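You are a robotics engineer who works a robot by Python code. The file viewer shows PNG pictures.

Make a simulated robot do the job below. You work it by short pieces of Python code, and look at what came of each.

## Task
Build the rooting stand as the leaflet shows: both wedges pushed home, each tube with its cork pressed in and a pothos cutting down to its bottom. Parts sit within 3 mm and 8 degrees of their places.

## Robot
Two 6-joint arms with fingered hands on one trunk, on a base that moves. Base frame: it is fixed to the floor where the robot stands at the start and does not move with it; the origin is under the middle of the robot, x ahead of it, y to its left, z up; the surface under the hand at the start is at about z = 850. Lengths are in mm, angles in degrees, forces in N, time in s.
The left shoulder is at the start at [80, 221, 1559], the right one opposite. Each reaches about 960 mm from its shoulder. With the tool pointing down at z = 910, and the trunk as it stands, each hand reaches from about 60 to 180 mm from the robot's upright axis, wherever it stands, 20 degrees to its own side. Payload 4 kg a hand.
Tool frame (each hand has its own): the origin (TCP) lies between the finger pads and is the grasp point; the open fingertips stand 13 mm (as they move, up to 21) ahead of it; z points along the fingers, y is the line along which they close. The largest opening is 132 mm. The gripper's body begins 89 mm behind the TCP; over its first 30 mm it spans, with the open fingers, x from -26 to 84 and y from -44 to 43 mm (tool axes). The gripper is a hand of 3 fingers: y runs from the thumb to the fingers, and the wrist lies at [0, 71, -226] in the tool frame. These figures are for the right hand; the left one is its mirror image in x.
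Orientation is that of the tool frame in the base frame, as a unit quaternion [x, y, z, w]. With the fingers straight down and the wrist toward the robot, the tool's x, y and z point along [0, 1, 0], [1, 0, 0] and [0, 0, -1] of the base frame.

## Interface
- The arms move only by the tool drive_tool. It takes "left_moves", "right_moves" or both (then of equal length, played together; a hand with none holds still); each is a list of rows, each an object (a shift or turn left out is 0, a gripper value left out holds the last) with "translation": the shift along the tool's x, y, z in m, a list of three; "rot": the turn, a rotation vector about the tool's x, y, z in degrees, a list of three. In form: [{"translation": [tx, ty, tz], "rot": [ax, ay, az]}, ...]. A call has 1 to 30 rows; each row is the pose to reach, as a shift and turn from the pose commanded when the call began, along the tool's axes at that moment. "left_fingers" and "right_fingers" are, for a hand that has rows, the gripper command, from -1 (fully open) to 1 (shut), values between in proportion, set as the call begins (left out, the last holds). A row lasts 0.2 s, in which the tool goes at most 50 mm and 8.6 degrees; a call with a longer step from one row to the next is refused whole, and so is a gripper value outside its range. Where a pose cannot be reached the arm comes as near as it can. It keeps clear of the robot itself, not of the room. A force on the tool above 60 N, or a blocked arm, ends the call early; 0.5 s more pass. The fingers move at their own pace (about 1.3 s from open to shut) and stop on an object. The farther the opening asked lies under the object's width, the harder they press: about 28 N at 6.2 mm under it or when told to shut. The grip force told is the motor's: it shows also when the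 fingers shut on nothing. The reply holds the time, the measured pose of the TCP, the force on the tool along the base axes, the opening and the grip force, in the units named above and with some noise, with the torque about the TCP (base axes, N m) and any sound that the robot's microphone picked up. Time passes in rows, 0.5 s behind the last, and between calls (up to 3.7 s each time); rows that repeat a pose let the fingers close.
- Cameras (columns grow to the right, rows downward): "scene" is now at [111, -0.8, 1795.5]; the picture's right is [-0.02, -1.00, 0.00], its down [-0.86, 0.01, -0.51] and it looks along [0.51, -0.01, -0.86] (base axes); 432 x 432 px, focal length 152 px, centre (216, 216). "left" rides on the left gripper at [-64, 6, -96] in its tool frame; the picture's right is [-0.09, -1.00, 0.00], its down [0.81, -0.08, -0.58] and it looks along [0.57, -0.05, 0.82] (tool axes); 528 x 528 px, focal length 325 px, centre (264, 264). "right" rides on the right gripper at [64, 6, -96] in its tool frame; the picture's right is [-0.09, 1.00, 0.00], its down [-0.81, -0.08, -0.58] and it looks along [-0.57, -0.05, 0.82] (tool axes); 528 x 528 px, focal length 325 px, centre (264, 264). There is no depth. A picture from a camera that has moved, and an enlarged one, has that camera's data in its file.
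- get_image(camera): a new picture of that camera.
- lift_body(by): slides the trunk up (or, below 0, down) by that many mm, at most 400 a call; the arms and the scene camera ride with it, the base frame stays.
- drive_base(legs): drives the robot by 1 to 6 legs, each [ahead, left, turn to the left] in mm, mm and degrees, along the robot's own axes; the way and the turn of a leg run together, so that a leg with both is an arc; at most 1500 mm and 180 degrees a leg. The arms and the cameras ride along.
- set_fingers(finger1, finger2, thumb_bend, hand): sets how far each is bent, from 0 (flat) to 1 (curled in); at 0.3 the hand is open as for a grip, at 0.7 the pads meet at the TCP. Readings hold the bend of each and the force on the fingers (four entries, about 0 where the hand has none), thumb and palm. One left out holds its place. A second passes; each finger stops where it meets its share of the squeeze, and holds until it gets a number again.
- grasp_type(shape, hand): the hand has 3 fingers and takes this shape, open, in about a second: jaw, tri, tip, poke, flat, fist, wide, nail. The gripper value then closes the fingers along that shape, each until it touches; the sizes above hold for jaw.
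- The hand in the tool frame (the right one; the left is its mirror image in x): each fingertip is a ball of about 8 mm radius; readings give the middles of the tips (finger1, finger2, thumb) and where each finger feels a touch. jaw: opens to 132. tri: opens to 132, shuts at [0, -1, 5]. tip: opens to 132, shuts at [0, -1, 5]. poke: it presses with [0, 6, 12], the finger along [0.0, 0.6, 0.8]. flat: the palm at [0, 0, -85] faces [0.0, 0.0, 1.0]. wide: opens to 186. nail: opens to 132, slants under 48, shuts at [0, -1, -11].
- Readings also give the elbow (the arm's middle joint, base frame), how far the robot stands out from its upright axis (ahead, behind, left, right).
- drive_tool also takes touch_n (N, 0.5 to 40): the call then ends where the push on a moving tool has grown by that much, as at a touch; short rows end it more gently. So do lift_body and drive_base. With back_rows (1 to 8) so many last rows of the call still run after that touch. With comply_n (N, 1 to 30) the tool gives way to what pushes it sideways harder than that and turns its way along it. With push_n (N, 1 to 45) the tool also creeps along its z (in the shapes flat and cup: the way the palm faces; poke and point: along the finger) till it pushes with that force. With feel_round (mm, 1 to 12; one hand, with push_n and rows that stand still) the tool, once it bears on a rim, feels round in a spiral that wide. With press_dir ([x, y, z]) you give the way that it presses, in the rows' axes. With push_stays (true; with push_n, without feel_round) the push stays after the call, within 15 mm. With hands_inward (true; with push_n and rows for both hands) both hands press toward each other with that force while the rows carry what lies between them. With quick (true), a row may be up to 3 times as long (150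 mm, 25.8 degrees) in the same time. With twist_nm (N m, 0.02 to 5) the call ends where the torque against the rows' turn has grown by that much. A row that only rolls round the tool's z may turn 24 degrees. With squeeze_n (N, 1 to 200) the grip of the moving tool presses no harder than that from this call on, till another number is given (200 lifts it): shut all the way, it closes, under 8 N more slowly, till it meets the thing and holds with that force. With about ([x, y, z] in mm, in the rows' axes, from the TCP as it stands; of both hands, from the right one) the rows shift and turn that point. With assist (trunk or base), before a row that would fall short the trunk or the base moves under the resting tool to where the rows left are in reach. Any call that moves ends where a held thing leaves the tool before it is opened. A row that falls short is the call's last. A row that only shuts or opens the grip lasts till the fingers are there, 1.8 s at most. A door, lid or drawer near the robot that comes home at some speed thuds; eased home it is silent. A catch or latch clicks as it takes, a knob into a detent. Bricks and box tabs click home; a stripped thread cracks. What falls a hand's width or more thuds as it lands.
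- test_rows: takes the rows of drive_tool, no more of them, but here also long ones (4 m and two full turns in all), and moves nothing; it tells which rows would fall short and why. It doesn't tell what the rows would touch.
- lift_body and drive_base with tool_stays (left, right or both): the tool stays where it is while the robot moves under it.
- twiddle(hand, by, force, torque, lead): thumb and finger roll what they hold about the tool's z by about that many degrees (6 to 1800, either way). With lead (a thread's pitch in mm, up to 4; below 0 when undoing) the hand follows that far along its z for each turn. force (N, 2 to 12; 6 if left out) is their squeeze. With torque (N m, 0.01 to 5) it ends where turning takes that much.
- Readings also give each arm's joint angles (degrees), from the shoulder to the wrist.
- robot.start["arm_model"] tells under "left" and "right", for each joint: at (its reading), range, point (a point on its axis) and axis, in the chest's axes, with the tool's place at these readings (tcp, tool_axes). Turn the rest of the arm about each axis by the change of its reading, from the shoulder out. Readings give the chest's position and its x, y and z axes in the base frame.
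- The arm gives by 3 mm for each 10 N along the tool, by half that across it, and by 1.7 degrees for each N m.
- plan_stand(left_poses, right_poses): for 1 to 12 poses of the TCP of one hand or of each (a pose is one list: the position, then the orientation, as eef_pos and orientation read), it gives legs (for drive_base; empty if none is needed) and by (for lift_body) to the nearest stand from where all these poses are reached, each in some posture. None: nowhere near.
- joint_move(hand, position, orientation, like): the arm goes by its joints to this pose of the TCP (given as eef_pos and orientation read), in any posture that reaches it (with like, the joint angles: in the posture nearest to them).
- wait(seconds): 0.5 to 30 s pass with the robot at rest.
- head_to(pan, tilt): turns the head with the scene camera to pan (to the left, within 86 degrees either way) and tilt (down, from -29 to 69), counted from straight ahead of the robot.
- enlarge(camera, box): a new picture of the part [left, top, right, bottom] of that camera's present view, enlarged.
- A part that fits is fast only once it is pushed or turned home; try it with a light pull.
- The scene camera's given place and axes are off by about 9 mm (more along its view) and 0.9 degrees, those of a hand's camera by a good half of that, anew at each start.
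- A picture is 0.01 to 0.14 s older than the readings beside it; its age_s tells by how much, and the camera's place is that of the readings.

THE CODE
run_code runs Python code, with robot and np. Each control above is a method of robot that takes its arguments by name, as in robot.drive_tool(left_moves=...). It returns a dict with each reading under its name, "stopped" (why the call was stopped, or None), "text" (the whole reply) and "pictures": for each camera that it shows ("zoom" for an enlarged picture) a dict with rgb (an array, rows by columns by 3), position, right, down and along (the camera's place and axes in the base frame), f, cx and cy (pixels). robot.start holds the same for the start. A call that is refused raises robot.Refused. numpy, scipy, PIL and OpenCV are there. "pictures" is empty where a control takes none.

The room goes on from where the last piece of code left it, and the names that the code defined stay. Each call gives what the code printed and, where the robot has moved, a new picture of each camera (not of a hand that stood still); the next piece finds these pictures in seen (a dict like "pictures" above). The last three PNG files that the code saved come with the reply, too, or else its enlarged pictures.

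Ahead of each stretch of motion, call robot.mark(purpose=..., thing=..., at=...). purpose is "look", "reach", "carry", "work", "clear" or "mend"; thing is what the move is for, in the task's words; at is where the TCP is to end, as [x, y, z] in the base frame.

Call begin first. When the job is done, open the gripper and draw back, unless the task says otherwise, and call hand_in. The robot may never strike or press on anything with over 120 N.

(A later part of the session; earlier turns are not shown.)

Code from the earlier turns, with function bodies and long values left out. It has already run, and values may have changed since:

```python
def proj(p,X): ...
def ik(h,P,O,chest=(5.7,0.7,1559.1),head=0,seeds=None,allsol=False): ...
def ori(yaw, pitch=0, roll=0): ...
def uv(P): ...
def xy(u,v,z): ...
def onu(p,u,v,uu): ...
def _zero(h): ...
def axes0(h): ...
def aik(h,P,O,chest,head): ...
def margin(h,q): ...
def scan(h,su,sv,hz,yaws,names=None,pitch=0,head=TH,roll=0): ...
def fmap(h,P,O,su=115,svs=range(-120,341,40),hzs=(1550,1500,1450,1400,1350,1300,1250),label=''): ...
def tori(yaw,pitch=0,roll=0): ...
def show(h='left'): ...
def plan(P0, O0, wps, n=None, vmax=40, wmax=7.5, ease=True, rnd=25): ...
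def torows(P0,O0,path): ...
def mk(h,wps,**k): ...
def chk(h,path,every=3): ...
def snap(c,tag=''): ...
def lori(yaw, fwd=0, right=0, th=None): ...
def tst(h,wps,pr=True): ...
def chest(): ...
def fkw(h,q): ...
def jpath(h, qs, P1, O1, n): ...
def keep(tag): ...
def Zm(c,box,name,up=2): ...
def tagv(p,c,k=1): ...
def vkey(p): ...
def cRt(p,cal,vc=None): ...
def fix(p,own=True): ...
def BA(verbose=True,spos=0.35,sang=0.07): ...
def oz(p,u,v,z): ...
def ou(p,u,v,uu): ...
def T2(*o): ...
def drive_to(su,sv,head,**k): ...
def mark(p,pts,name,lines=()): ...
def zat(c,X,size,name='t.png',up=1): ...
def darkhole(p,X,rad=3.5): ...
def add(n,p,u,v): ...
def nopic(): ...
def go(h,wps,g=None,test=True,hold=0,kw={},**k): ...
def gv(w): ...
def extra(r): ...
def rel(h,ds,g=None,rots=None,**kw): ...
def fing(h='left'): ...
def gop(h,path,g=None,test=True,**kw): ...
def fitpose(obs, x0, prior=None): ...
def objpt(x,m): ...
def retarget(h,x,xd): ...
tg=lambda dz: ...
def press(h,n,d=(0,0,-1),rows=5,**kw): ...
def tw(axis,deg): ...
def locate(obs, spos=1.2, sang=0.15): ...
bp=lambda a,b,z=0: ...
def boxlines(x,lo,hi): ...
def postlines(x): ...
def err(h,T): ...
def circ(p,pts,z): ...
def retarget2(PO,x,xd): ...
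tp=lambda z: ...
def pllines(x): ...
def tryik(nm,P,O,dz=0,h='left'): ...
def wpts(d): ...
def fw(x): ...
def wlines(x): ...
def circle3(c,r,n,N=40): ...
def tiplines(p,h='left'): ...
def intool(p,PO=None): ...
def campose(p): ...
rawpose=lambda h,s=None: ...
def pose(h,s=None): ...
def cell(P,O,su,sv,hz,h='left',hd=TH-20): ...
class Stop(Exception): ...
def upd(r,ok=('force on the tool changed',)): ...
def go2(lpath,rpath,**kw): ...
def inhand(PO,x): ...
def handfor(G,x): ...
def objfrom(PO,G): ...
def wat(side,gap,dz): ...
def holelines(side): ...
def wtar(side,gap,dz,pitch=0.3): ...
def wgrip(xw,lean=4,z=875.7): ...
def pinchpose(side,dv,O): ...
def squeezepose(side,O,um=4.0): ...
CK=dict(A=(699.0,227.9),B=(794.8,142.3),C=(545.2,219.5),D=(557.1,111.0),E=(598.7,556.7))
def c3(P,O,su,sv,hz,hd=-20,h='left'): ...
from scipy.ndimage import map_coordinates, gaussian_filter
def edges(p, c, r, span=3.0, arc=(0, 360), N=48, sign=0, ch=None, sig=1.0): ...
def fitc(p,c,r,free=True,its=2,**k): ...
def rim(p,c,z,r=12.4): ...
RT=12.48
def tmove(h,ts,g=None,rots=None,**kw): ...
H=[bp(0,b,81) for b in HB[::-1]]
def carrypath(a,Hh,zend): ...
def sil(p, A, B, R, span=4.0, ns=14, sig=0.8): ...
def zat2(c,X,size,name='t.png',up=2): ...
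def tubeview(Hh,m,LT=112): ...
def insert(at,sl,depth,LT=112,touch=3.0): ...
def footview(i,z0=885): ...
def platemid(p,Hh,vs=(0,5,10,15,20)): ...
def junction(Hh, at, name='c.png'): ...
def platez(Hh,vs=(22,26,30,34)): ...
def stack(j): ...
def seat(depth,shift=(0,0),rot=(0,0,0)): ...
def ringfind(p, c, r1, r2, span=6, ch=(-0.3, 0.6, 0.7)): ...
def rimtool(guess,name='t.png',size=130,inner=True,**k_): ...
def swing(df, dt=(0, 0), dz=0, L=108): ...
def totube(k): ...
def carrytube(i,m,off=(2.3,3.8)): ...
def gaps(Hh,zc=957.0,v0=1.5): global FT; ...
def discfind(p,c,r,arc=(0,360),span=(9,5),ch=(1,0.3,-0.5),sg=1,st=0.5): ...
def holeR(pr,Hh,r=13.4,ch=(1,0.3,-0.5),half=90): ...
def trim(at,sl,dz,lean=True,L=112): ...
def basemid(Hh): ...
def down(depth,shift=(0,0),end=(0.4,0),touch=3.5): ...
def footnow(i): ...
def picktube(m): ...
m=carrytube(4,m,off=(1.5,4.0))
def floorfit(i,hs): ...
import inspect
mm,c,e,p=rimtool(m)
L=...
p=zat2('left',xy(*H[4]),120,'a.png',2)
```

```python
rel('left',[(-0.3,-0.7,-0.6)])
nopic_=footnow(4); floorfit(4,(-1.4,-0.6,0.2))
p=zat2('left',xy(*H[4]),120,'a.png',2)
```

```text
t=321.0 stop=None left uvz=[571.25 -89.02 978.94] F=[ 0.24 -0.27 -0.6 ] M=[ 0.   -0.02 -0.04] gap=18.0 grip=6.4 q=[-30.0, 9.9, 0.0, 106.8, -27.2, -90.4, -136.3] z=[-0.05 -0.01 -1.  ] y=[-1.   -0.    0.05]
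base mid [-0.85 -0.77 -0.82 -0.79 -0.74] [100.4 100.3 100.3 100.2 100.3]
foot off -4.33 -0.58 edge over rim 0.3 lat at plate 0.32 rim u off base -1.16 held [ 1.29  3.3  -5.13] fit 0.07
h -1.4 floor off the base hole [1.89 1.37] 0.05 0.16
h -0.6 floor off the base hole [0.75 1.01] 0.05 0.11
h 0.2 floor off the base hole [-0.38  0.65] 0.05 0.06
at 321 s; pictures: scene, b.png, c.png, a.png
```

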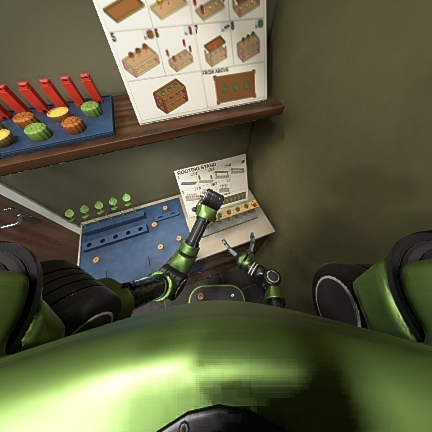

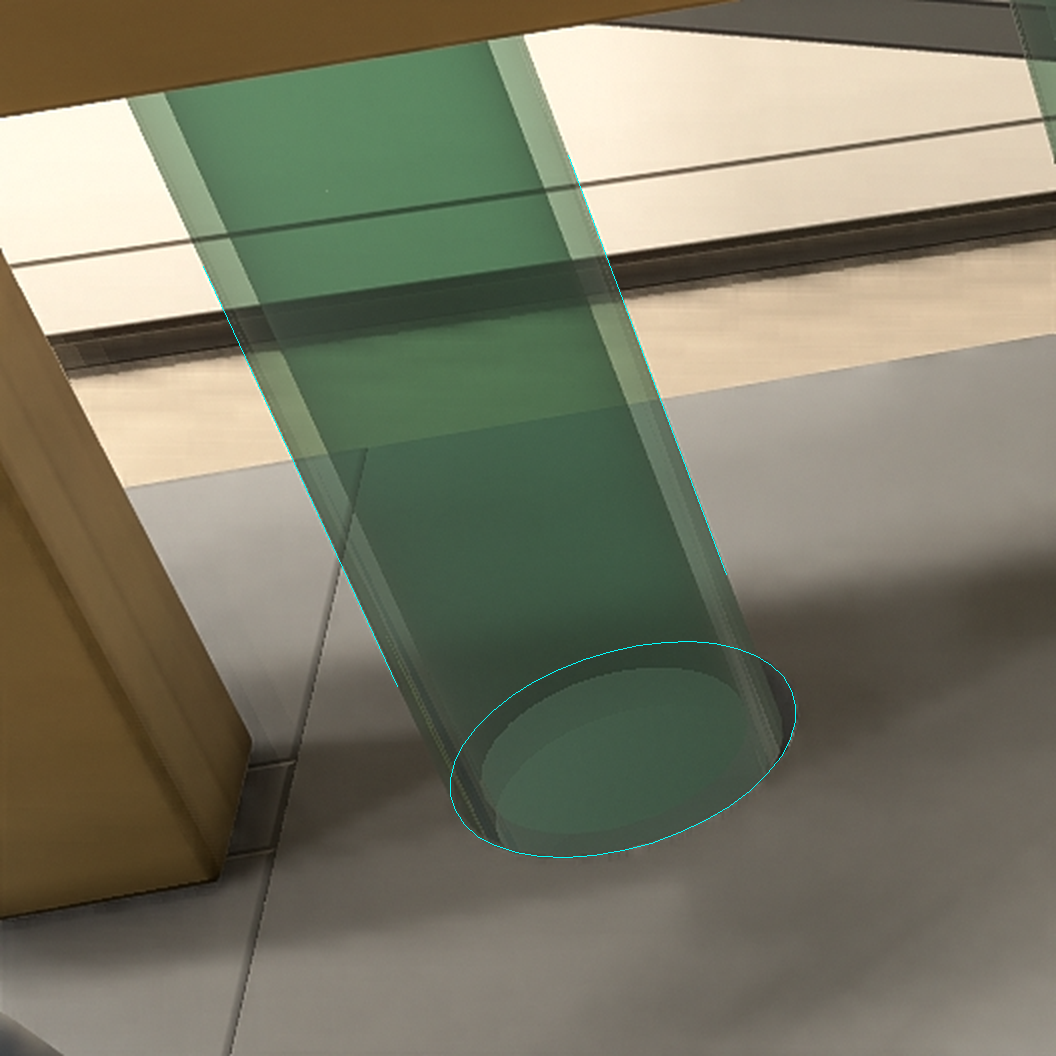

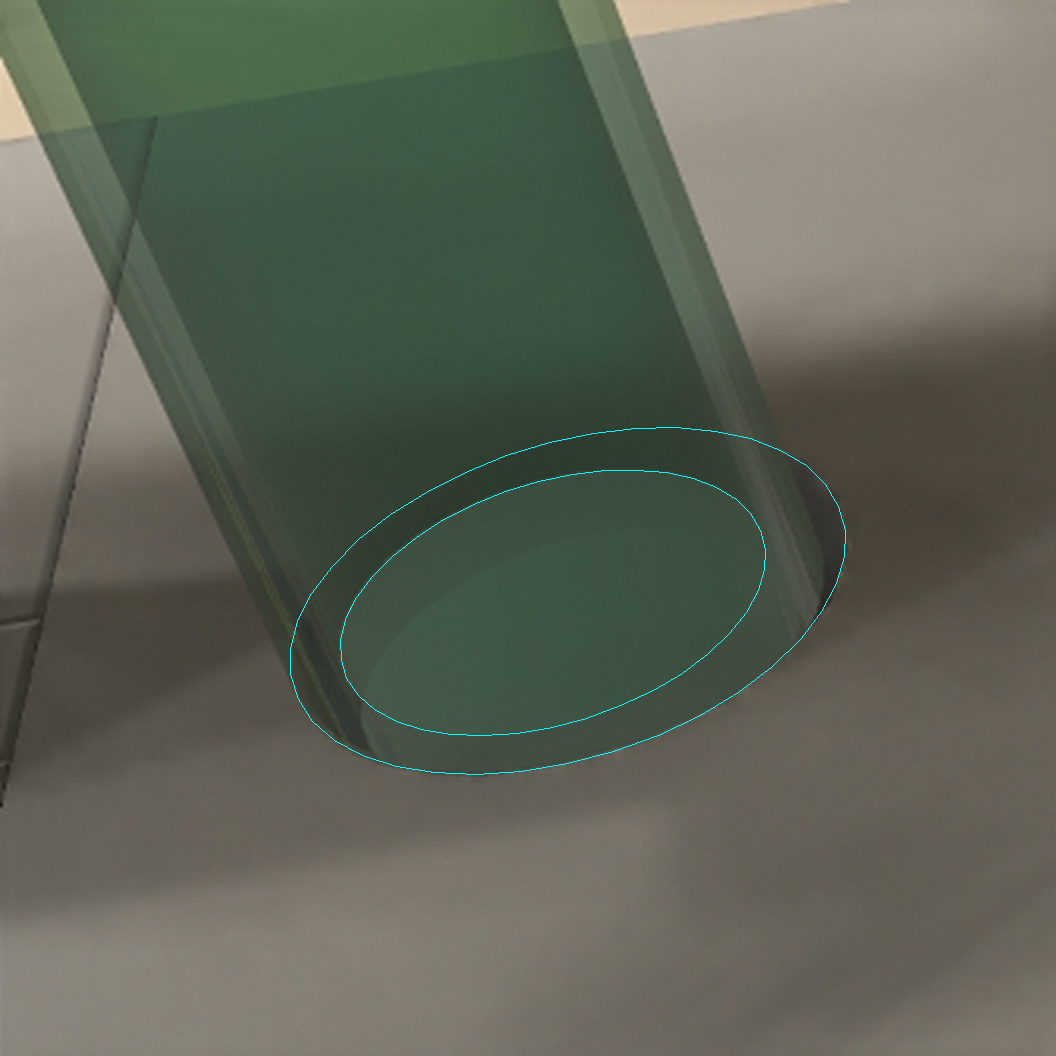

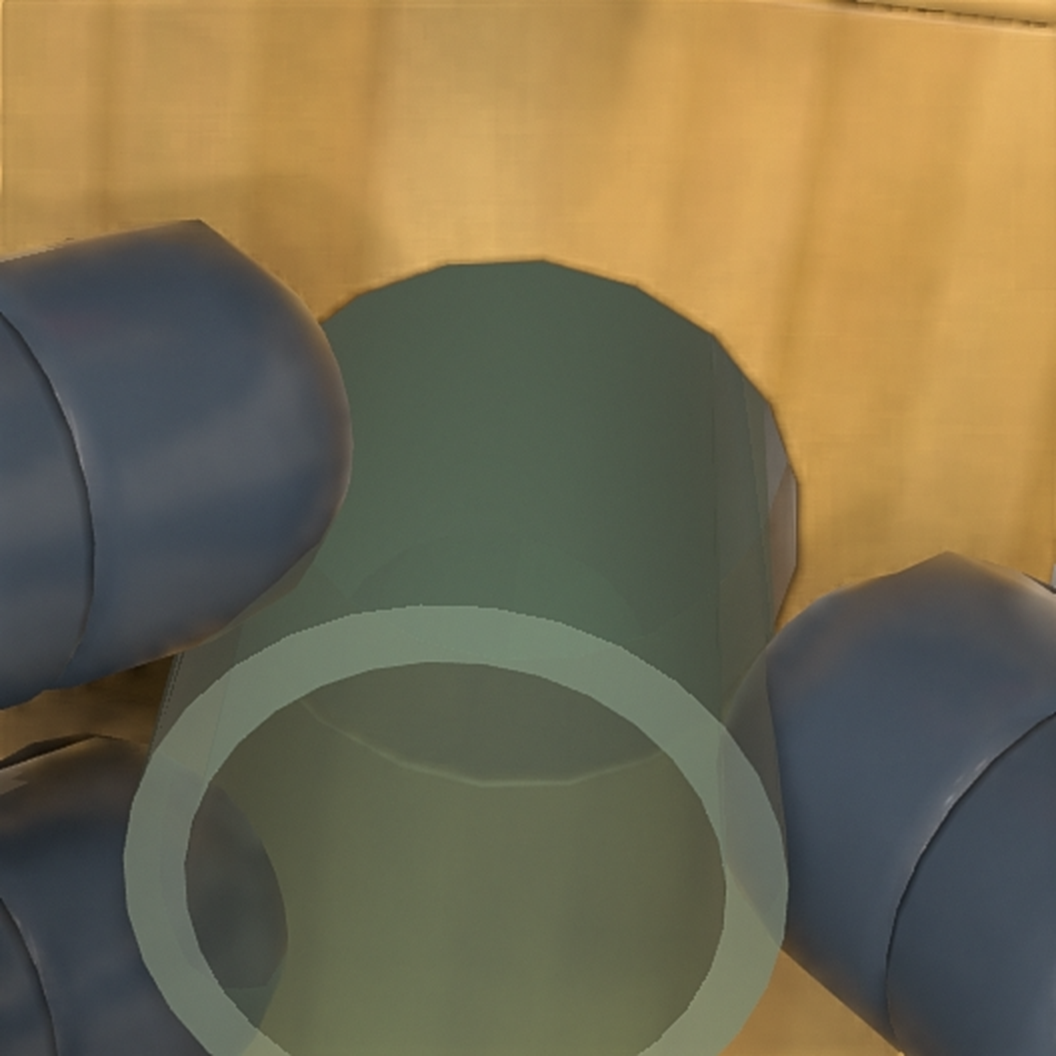

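```python
def farline(i=4,name='a.png'):
    Hh=H[i]; mm,top,e,_=rimtool(m); ub=basemid(Hh)
    p=zat2('left',xy(*Hh),120,name,2); q=fix(p); cam=uv(q['position'])
    g=gaussian_filter(p['rgb'].astype(float),(2.0,0.8,0)); out=[]; pts=[]
    for z in np.r_[np.arange(944,962,2.0),np.arange(968,top[2]-1,2.0)]:
        c=np.r_[top[0]+0.01*(top[2]-z),Hh[1]+0.5,z]; d=(c-cam)[:2]; D=np.linalg.norm(d); d/=D; nn=np.array([-d[1],d[0]]); nn*=np.sign(nn[0])
        T=c[:2]+RT*(nn*np.sqrt(1-(RT/D)**2)-d*RT/D); s=np.linspace(-0.9,0.9,61)
        px=proj(q,np.array([xy(T[0]+x,T[1],z) for x in s]))
        pr=np.stack([map_coordinates(g[...,k],[px[:,1]-.5,px[:,0]-.5],order=1) for k in range(3)],1); dd=np.linalg.norm(np.gradient(pr,axis=0),axis=1); j=dd.argmax()
        out.append((z,c[0]+s[j]-ub,dd[j])); pts.append(xy(T[0]+s[j],T[1],z))
    mark(p,pts,name); out=np.array(out); print(out.round(2).tolist(),'rim',round(top[0]-ub,2),round(top[2],1)); return out,top,ub
o,top,ub=farline()
```

```text
base mid [-0.85 -0.76 -0.82 -0.8  -0.74] [100.4 100.2 100.3 100.3 100.3]
[[944.0, -0.54, 9.18], [946.0, -0.32, 10.42], [948.0, -0.04, 12.49], [950.0, -0.09, 6.08], [952.0, -0.44, 5.56], [954.0, -1.06, 6.25], [956.0, 0.03, 6.6], [958.0, -0.05, 2.82], [960.0, -0.01, 11.59], [968.0, -1.74, 2.0], [970.0, -1.58, 5.79], [972.0, -1.54, 4.47], [974.0, -1.41, 5.76], [976.0, -1.28, 5.07], [978.0, -1.99, 11.42], [980.0, -1.62, 13.09], [982.0, -1.31, 18.31]] rim -1.15 984.2
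at 321 s; pictures: t.png, a.png
```

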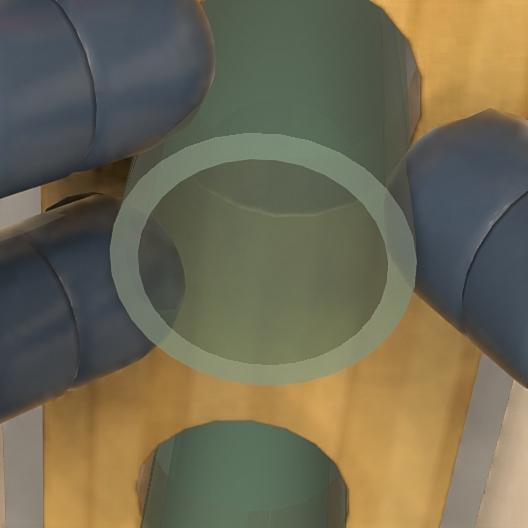

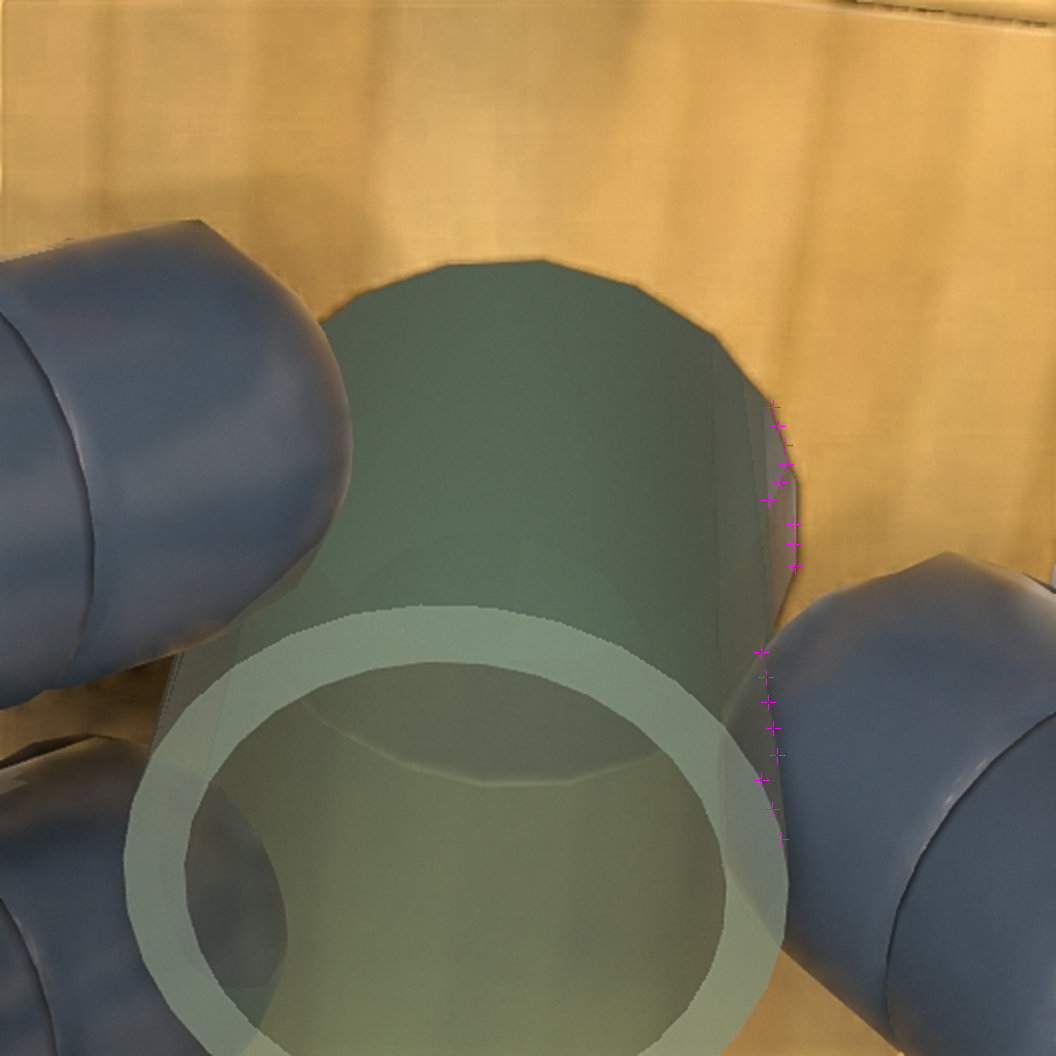

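```python
swing((1.6,-0.5),(0.5,0),0)
def st4():
    footnow(4); floorfit(4,(-0.6,0.2,1.0)); return farline()
_=st4()
```

```text
t=321.9 stop=None left uvz=[571.65 -89.22 978.87] F=[-0.4   0.75 -1.  ] M=[ 0.03 -0.01 -0.01] gap=18.0 grip=6.9 q=[-30.2, 9.6, 0.0, 107.1, -27.6, -89.7, -136.0] z=[-0.04 -0.02 -1.  ] y=[-1.   -0.    0.04]
base mid [-1.29 -1.3  -1.28 -1.3  -1.28] [100.4 100.3 100.4 100.4 100.3]
foot off -1.82 0.26 edge over rim 0.0 lat at plate -0.07 rim u off base 0.04 held [ 1.55  2.93 -4.98] fit 0.06
h -0.6 floor off the base hole [0.6 1.1] 0.04 0.07
h 0.2 floor off the base hole [-0.53  0.74] 0.04 0.05
h 1.0 floor off the base hole [-1.66  0.38] 0.04 0.06
base mid [-1.29 -1.34 -1.28 -1.29 -1.28] [100.4 100.2 100.4 100.4 100.3]
[[944.0, -0.46, 6.3], [946.0, -0.27, 12.85], [948.0, 0.04, 10.74], [950.0, 0.32, 9.95], [952.0, 0.57, 12.3], [954.0, 0.43, 19.2], [956.0, 0.35, 16.88], [958.0, 0.42, 11.68], [960.0, 0.31, 9.2], [968.0, -0.49, 3.0], [970.0, -0.48, 3.53], [972.0, -0.47, 5.61], [974.0, -0.37, 5.11], [976.0, -0.24, 5.68], [978.0, -0.17, 5.78], [980.0, -0.58, 13.76], [982.0, -0.18, 15.23]] rim 0.04 984.0
at 322 s; pictures: scene, c.png, t.png, a.png
```

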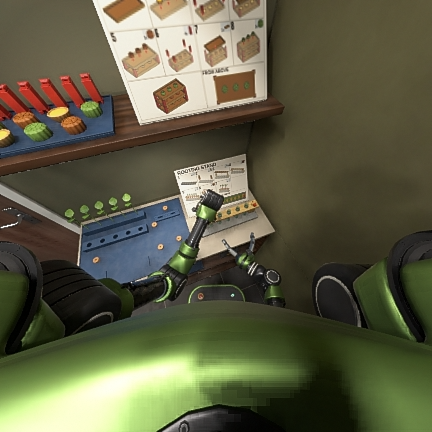

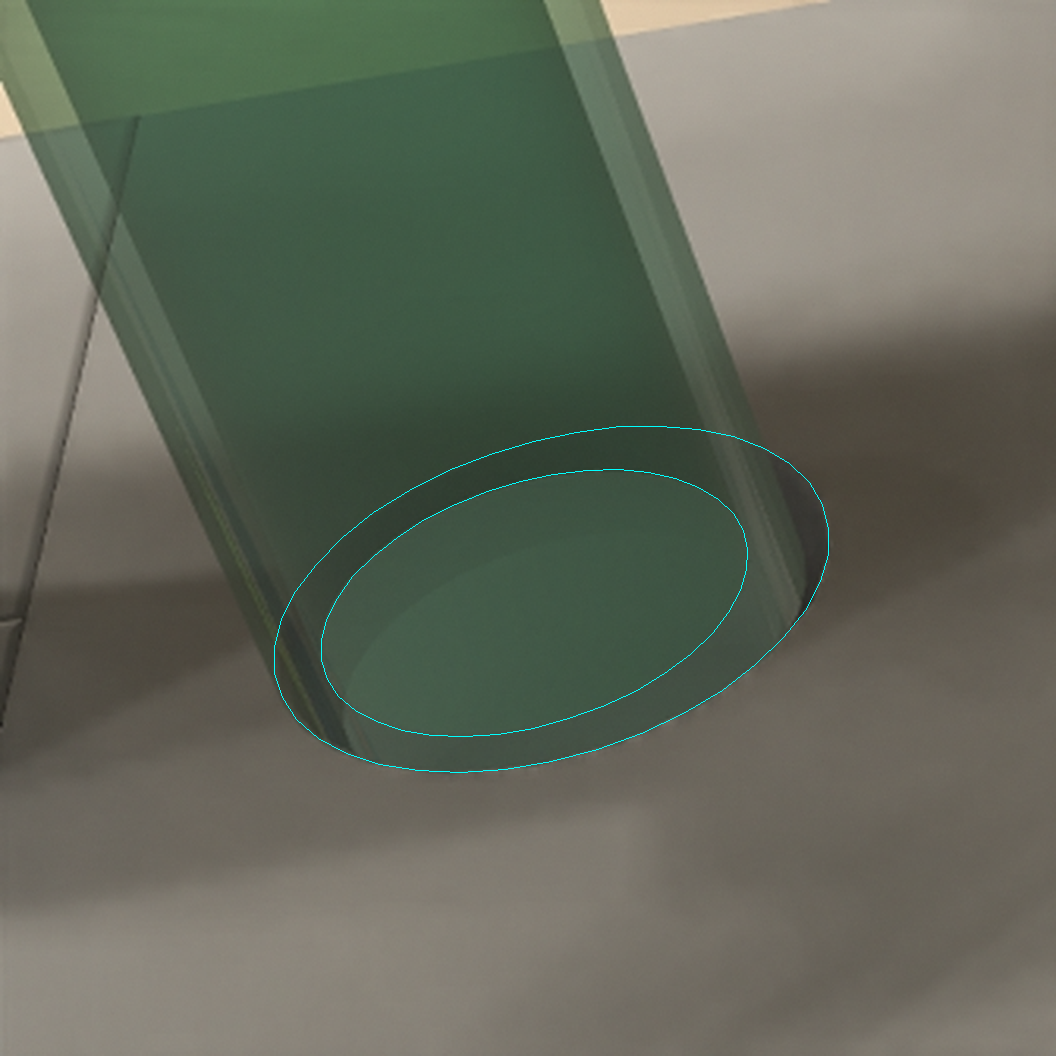

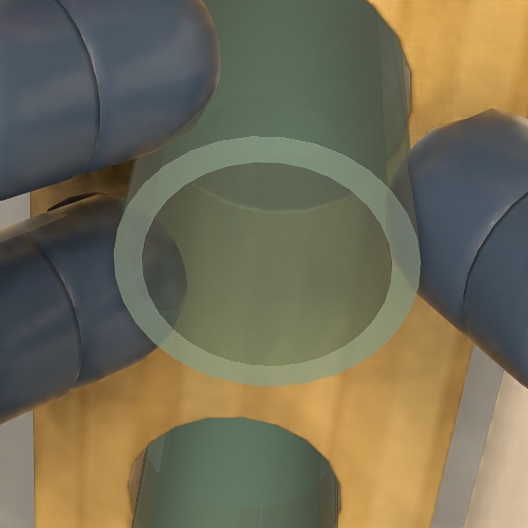

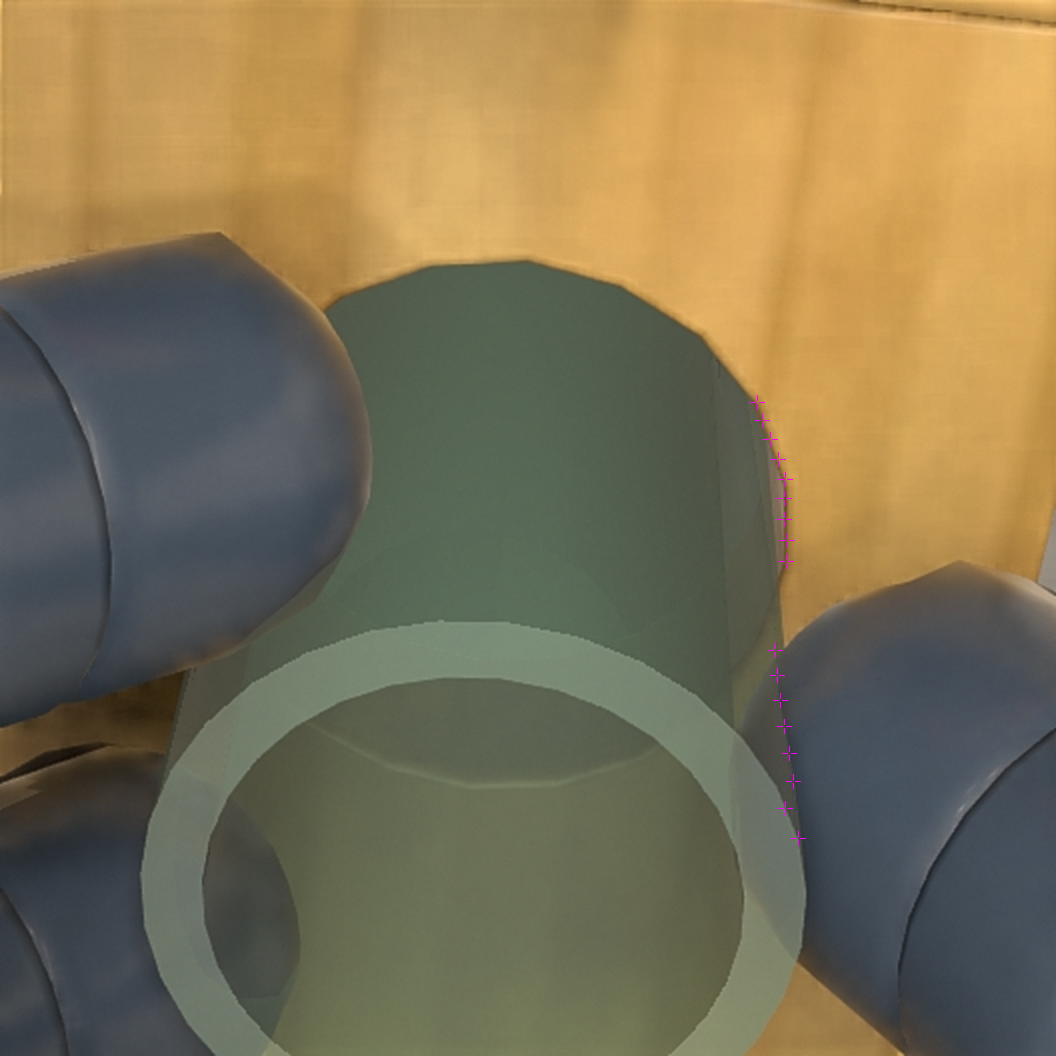

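```python
rel('left',[(-0.3,0.9,-0.2),(-0.55,1.7,-0.5),(-0.7,2.2,-0.9)],touch_n=3.5)
footnow(4); floorfit(4,(-1.4,-0.6,0.2)); _=None
```

```text
t=322.8 stop=None left uvz=[573.14 -87.2  977.92] F=[-0.27 -0.24 -0.4 ] M=[0.05 0.01 0.02] gap=18.5 grip=8.5 q=[-30.1, 9.4, 0.0, 107.3, -27.6, -89.6, -136.0] z=[-0.04 -0.02 -1.  ] y=[-1.   -0.    0.04]
base mid [0.75 0.79 0.81 0.8  0.83] [100.2 100.1 100.2 100.2 100.2]
foot off -2.23 -1.51 edge over rim -0.0 lat at plate 0.93 rim u off base -0.67 held [ 0.76  3.06 -5.87] fit 0.08
h -1.4 floor off the base hole [ 1.9  -0.32] 0.07 0.1
h -0.6 floor off the base hole [ 0.76 -0.67] 0.07 0.1
h 0.2 floor off the base hole [-0.37 -1.02] 0.07 0.11
at 323 s; pictures: scene, a.png, b.png, c.png
```

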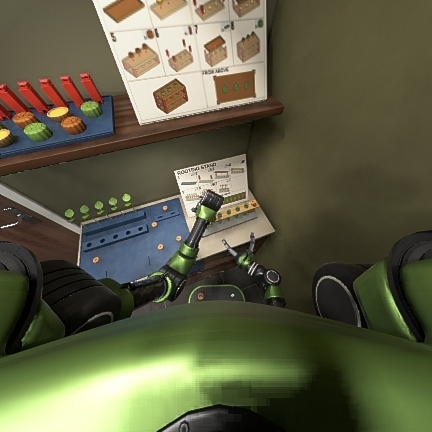

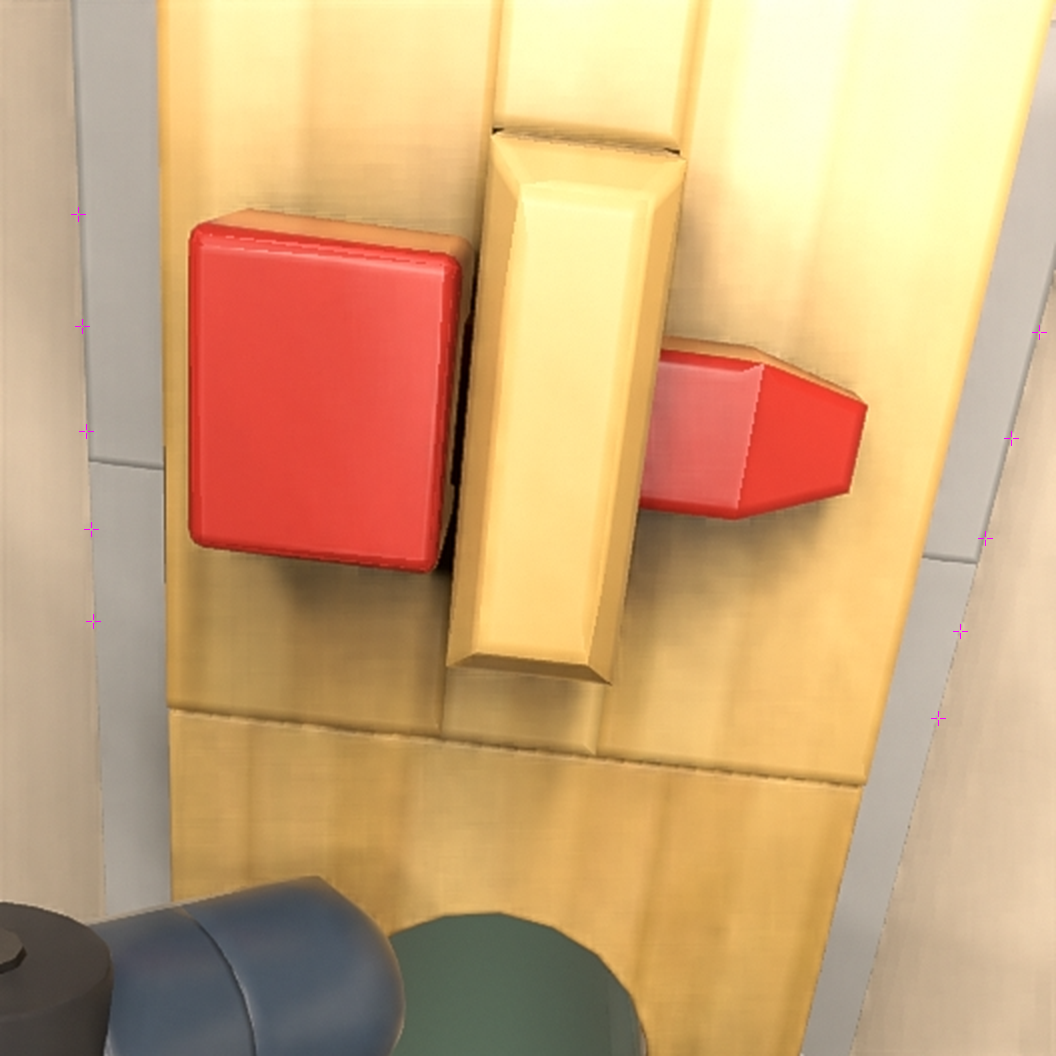

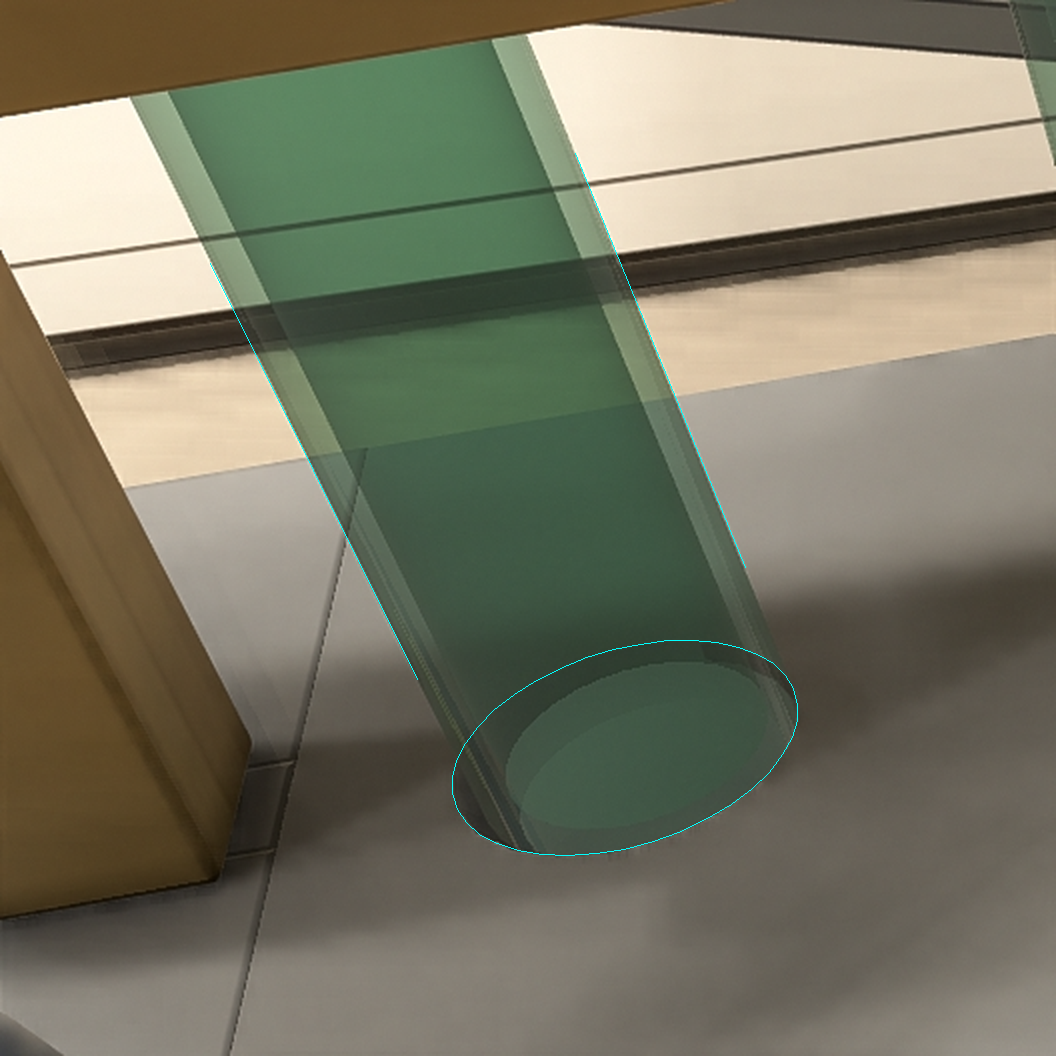

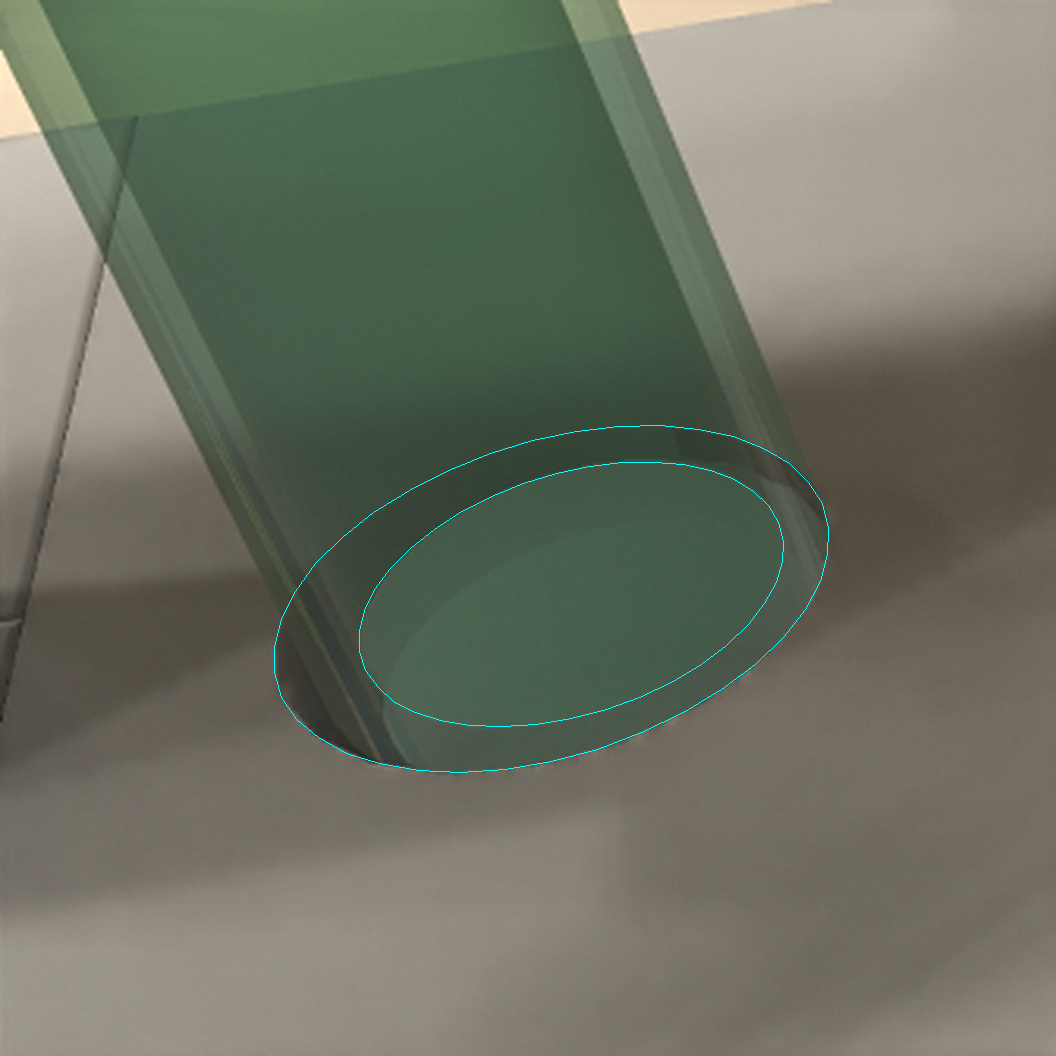

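```python
rel('left',[(0.3,-1.0,-0.6),(0.6,-1.8,-1.2),(0.8,-2.5,-1.9),(0.6,-1.6,-4.5),(0.6,-1.5,-8.5)],touch_n=3.5)
fing(); mm,c,e,p=rimtool(m); print(mm,c,e)
p=zat2('right',xy(H[4][0],H[4][1],893),90,'b.png',2)
```

```text
t=324.4 stop=None left uvz=[572.49 -87.64 969.14] F=[ 0.27  1.04 -0.1 ] M=[ 0.03  0.01 -0.01] gap=18.0 grip=5.9 q=[-30.0, 9.1, 0.0, 106.1, -27.6, -88.4, -135.4] z=[-0.04 -0.02 -1.  ] y=[-1.   -0.    0.04]
[[-12.4, 16.2, 5.2], [12.4, 16.7, 5.2], [0.2, -17.3, 3.1]] [3.0, 4.6, 0.1, 0.0, 6.0, 0.0] {'left_touch': [[-7.9, 12.6, 5.0], [8.8, 12.0, 5.3], [0.1, -10.7, 4.9]]}
[ 1.29  2.75 -4.99] [569.94 -88.77 974.36] 0.03
at 325 s; pictures: scene, left, t.png, b.png
```

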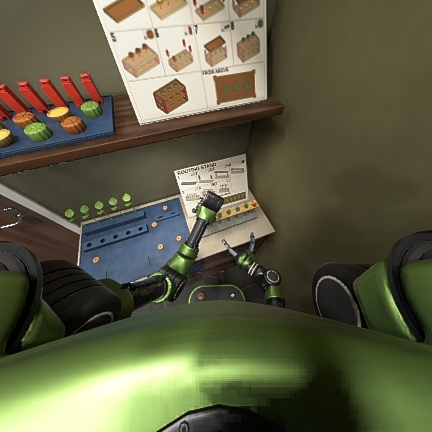

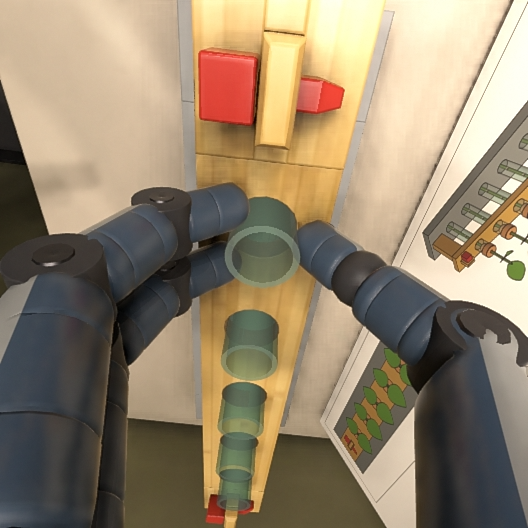

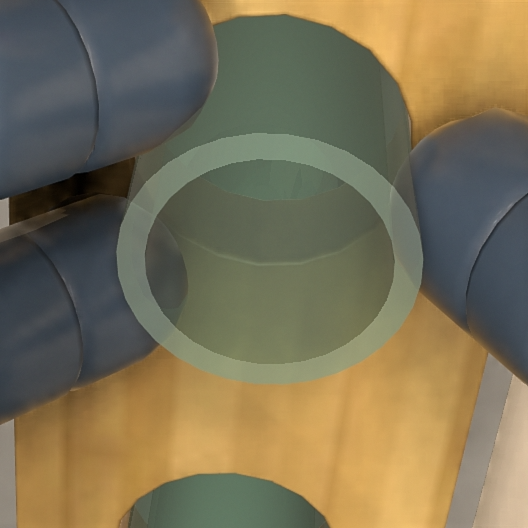

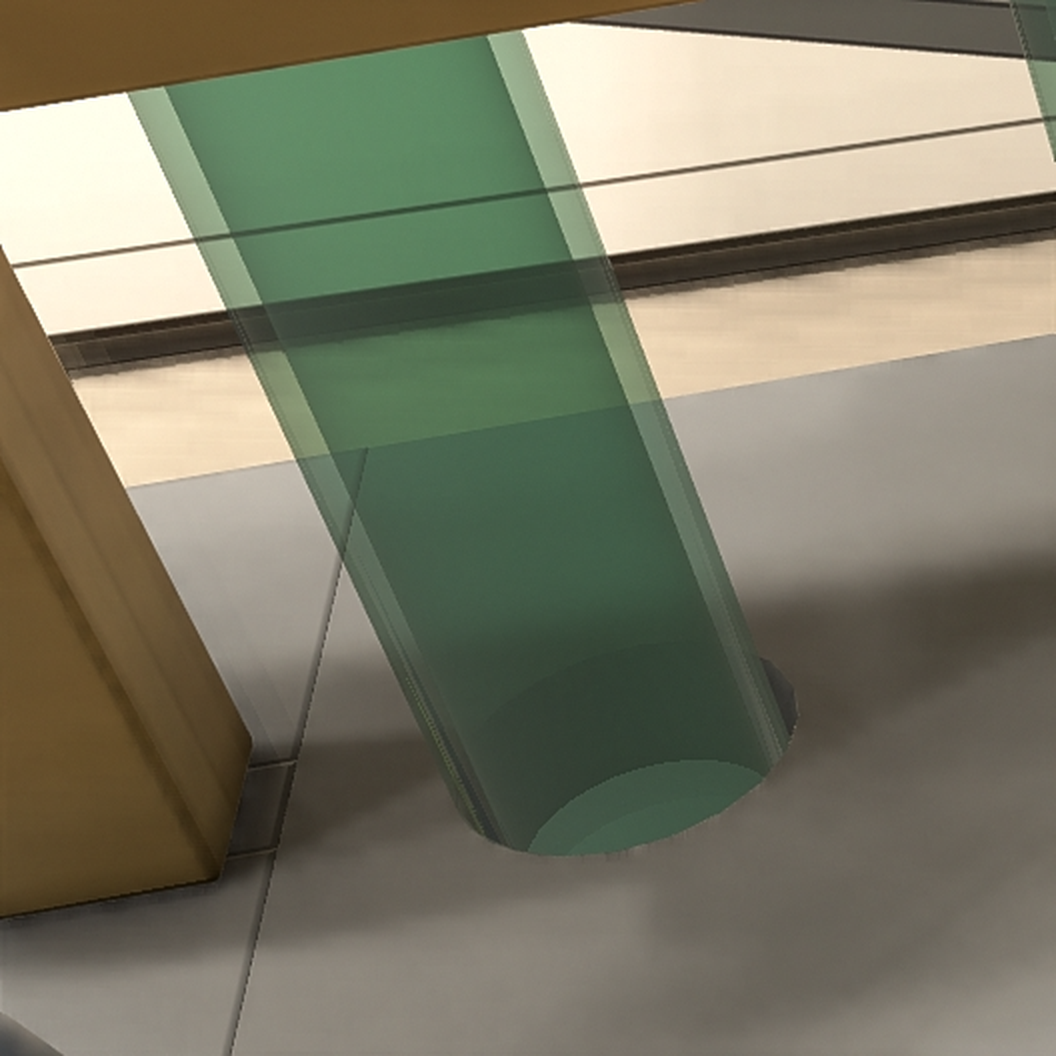

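```python
print(CK)
for k,c in CK.items():
    for yw in (-170,-160,-150,-135,-115):
        tryik(f'{k} {yw}',(c[0],c[1],879),tori(yw))
p=Zm('right',[0,0,528,528],'a.png',2)
```

```text
{'A': (699.0, 227.9), 'B': (794.8, 142.3), 'C': (545.2, 219.5), 'D': (557.1, 111.0), 'E': (598.7, 556.7)}
A -170 D526 [  17.    2.   98.  -10.  -61. -165.] ok
A -160 D530 [  15.    3.   98.  -18.  -64. -152.] ok
A -150 D534 [  13.    4.   97.  -25.  -68. -141.] ok
A -135 D544 [  12.    6.   94.  -32.  -76. -125.] ok
A -115 D562 [  10.    9.   90.  -39.  -87. -107.] ok
B -170 D611 [   8.   19.   76.  -17.  -58. -153.] ok
B -160 D616 [   6.   20.   75.  -24.  -62. -141.] ok
B -150 D622 [   5.   21.   73.  -30.  -66. -130.] ok
B -135 D635 [   4.   24.   69.  -36.  -74. -114.] ok
B -115 D654 [  3.  28.  62. -40. -85. -96.] ok
C -170 D424 [  12.  -21.  120.  -13.  -61. -160.] ok
C -160 D427 [  10.  -21.  120.  -21.  -65. -146.] ok
C -150 D431 [   8.  -19.  119.  -28.  -70. -135.] ok
C -135 D440 [   5.  -17.  117.  -35.  -79. -120.] ok
C -115 D455 [   3.  -14.  114.  -40.  -93. -103.] ok
D -170 D452 [  -9.  -14.  115.  -26.  -69. -138.] ok
D -160 D458 [ -11.  -13.  113.  -31.  -75. -128.] ok
D -150 D465 [ -12.  -11.  112.  -35.  -81. -118.] ok
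D -135 D476 [ -13.   -8.  110.  -39.  -91. -106.] ok
D -115 D494 [ -13.   -5.  106.  -41. -104.  -91.] ok
E -170 D548 [ 66.   6.  93.  24. -67. 141.] ok
E -160 D543 [ 65.   5.  95.  17. -63. 153.] ok
E -150 D540 [ 63.   5.  95.   9. -61. 165.] ok
E -135 D539 [  60.    5.   96.   -4.  -60. -175.] NO
E -115 D544 [  57.    6.   94.  -20.  -64. -149.] ok
at 325 s; pictures: a.png
```

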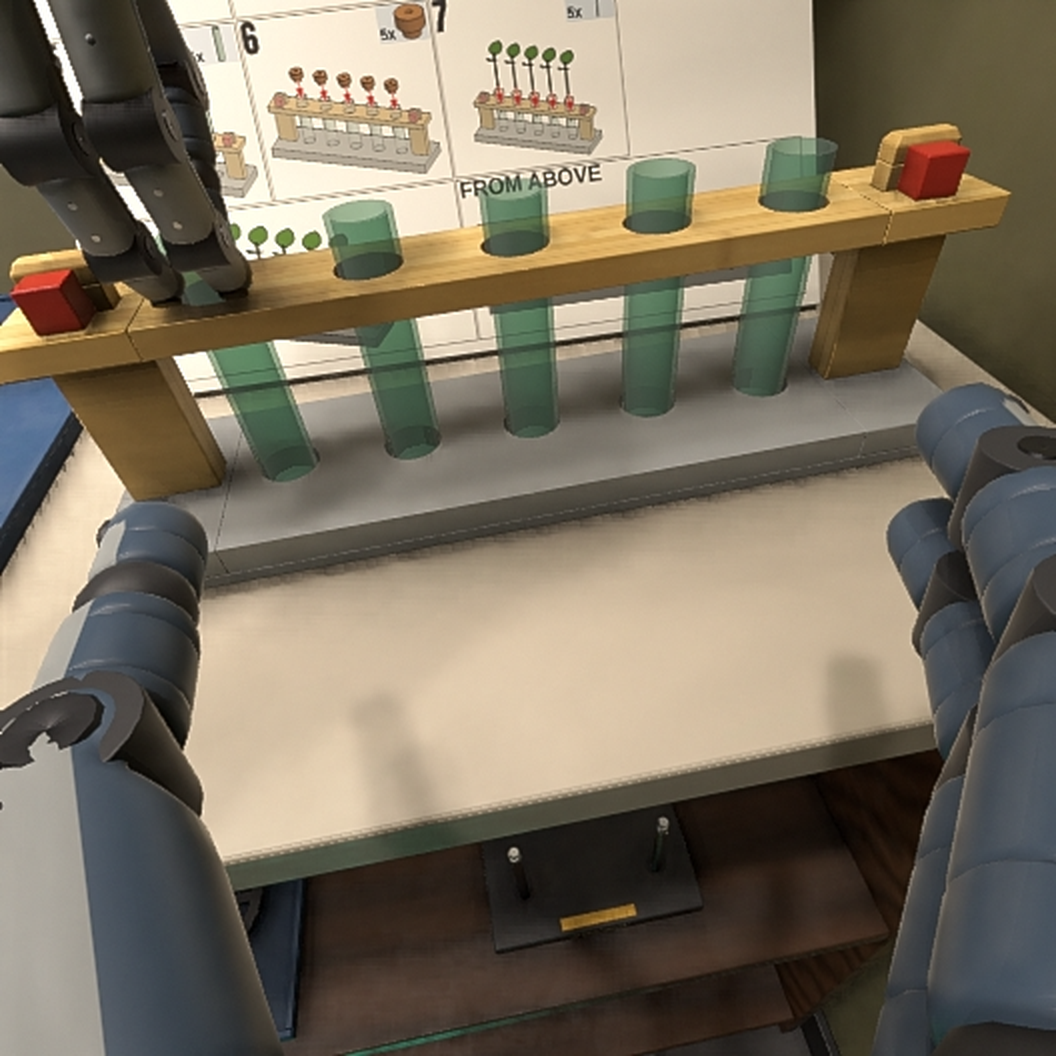

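```python
p=Zm('right',[170,0,230,60],'a.png',2)
p=Zm('right',[120,0,320,100][:2]+[230,110],'b.png',2)
p=Zm('right',[220,0,320,100],'c.png',2)
```

```text
at 325 s; pictures: a.png, b.png, c.png
```

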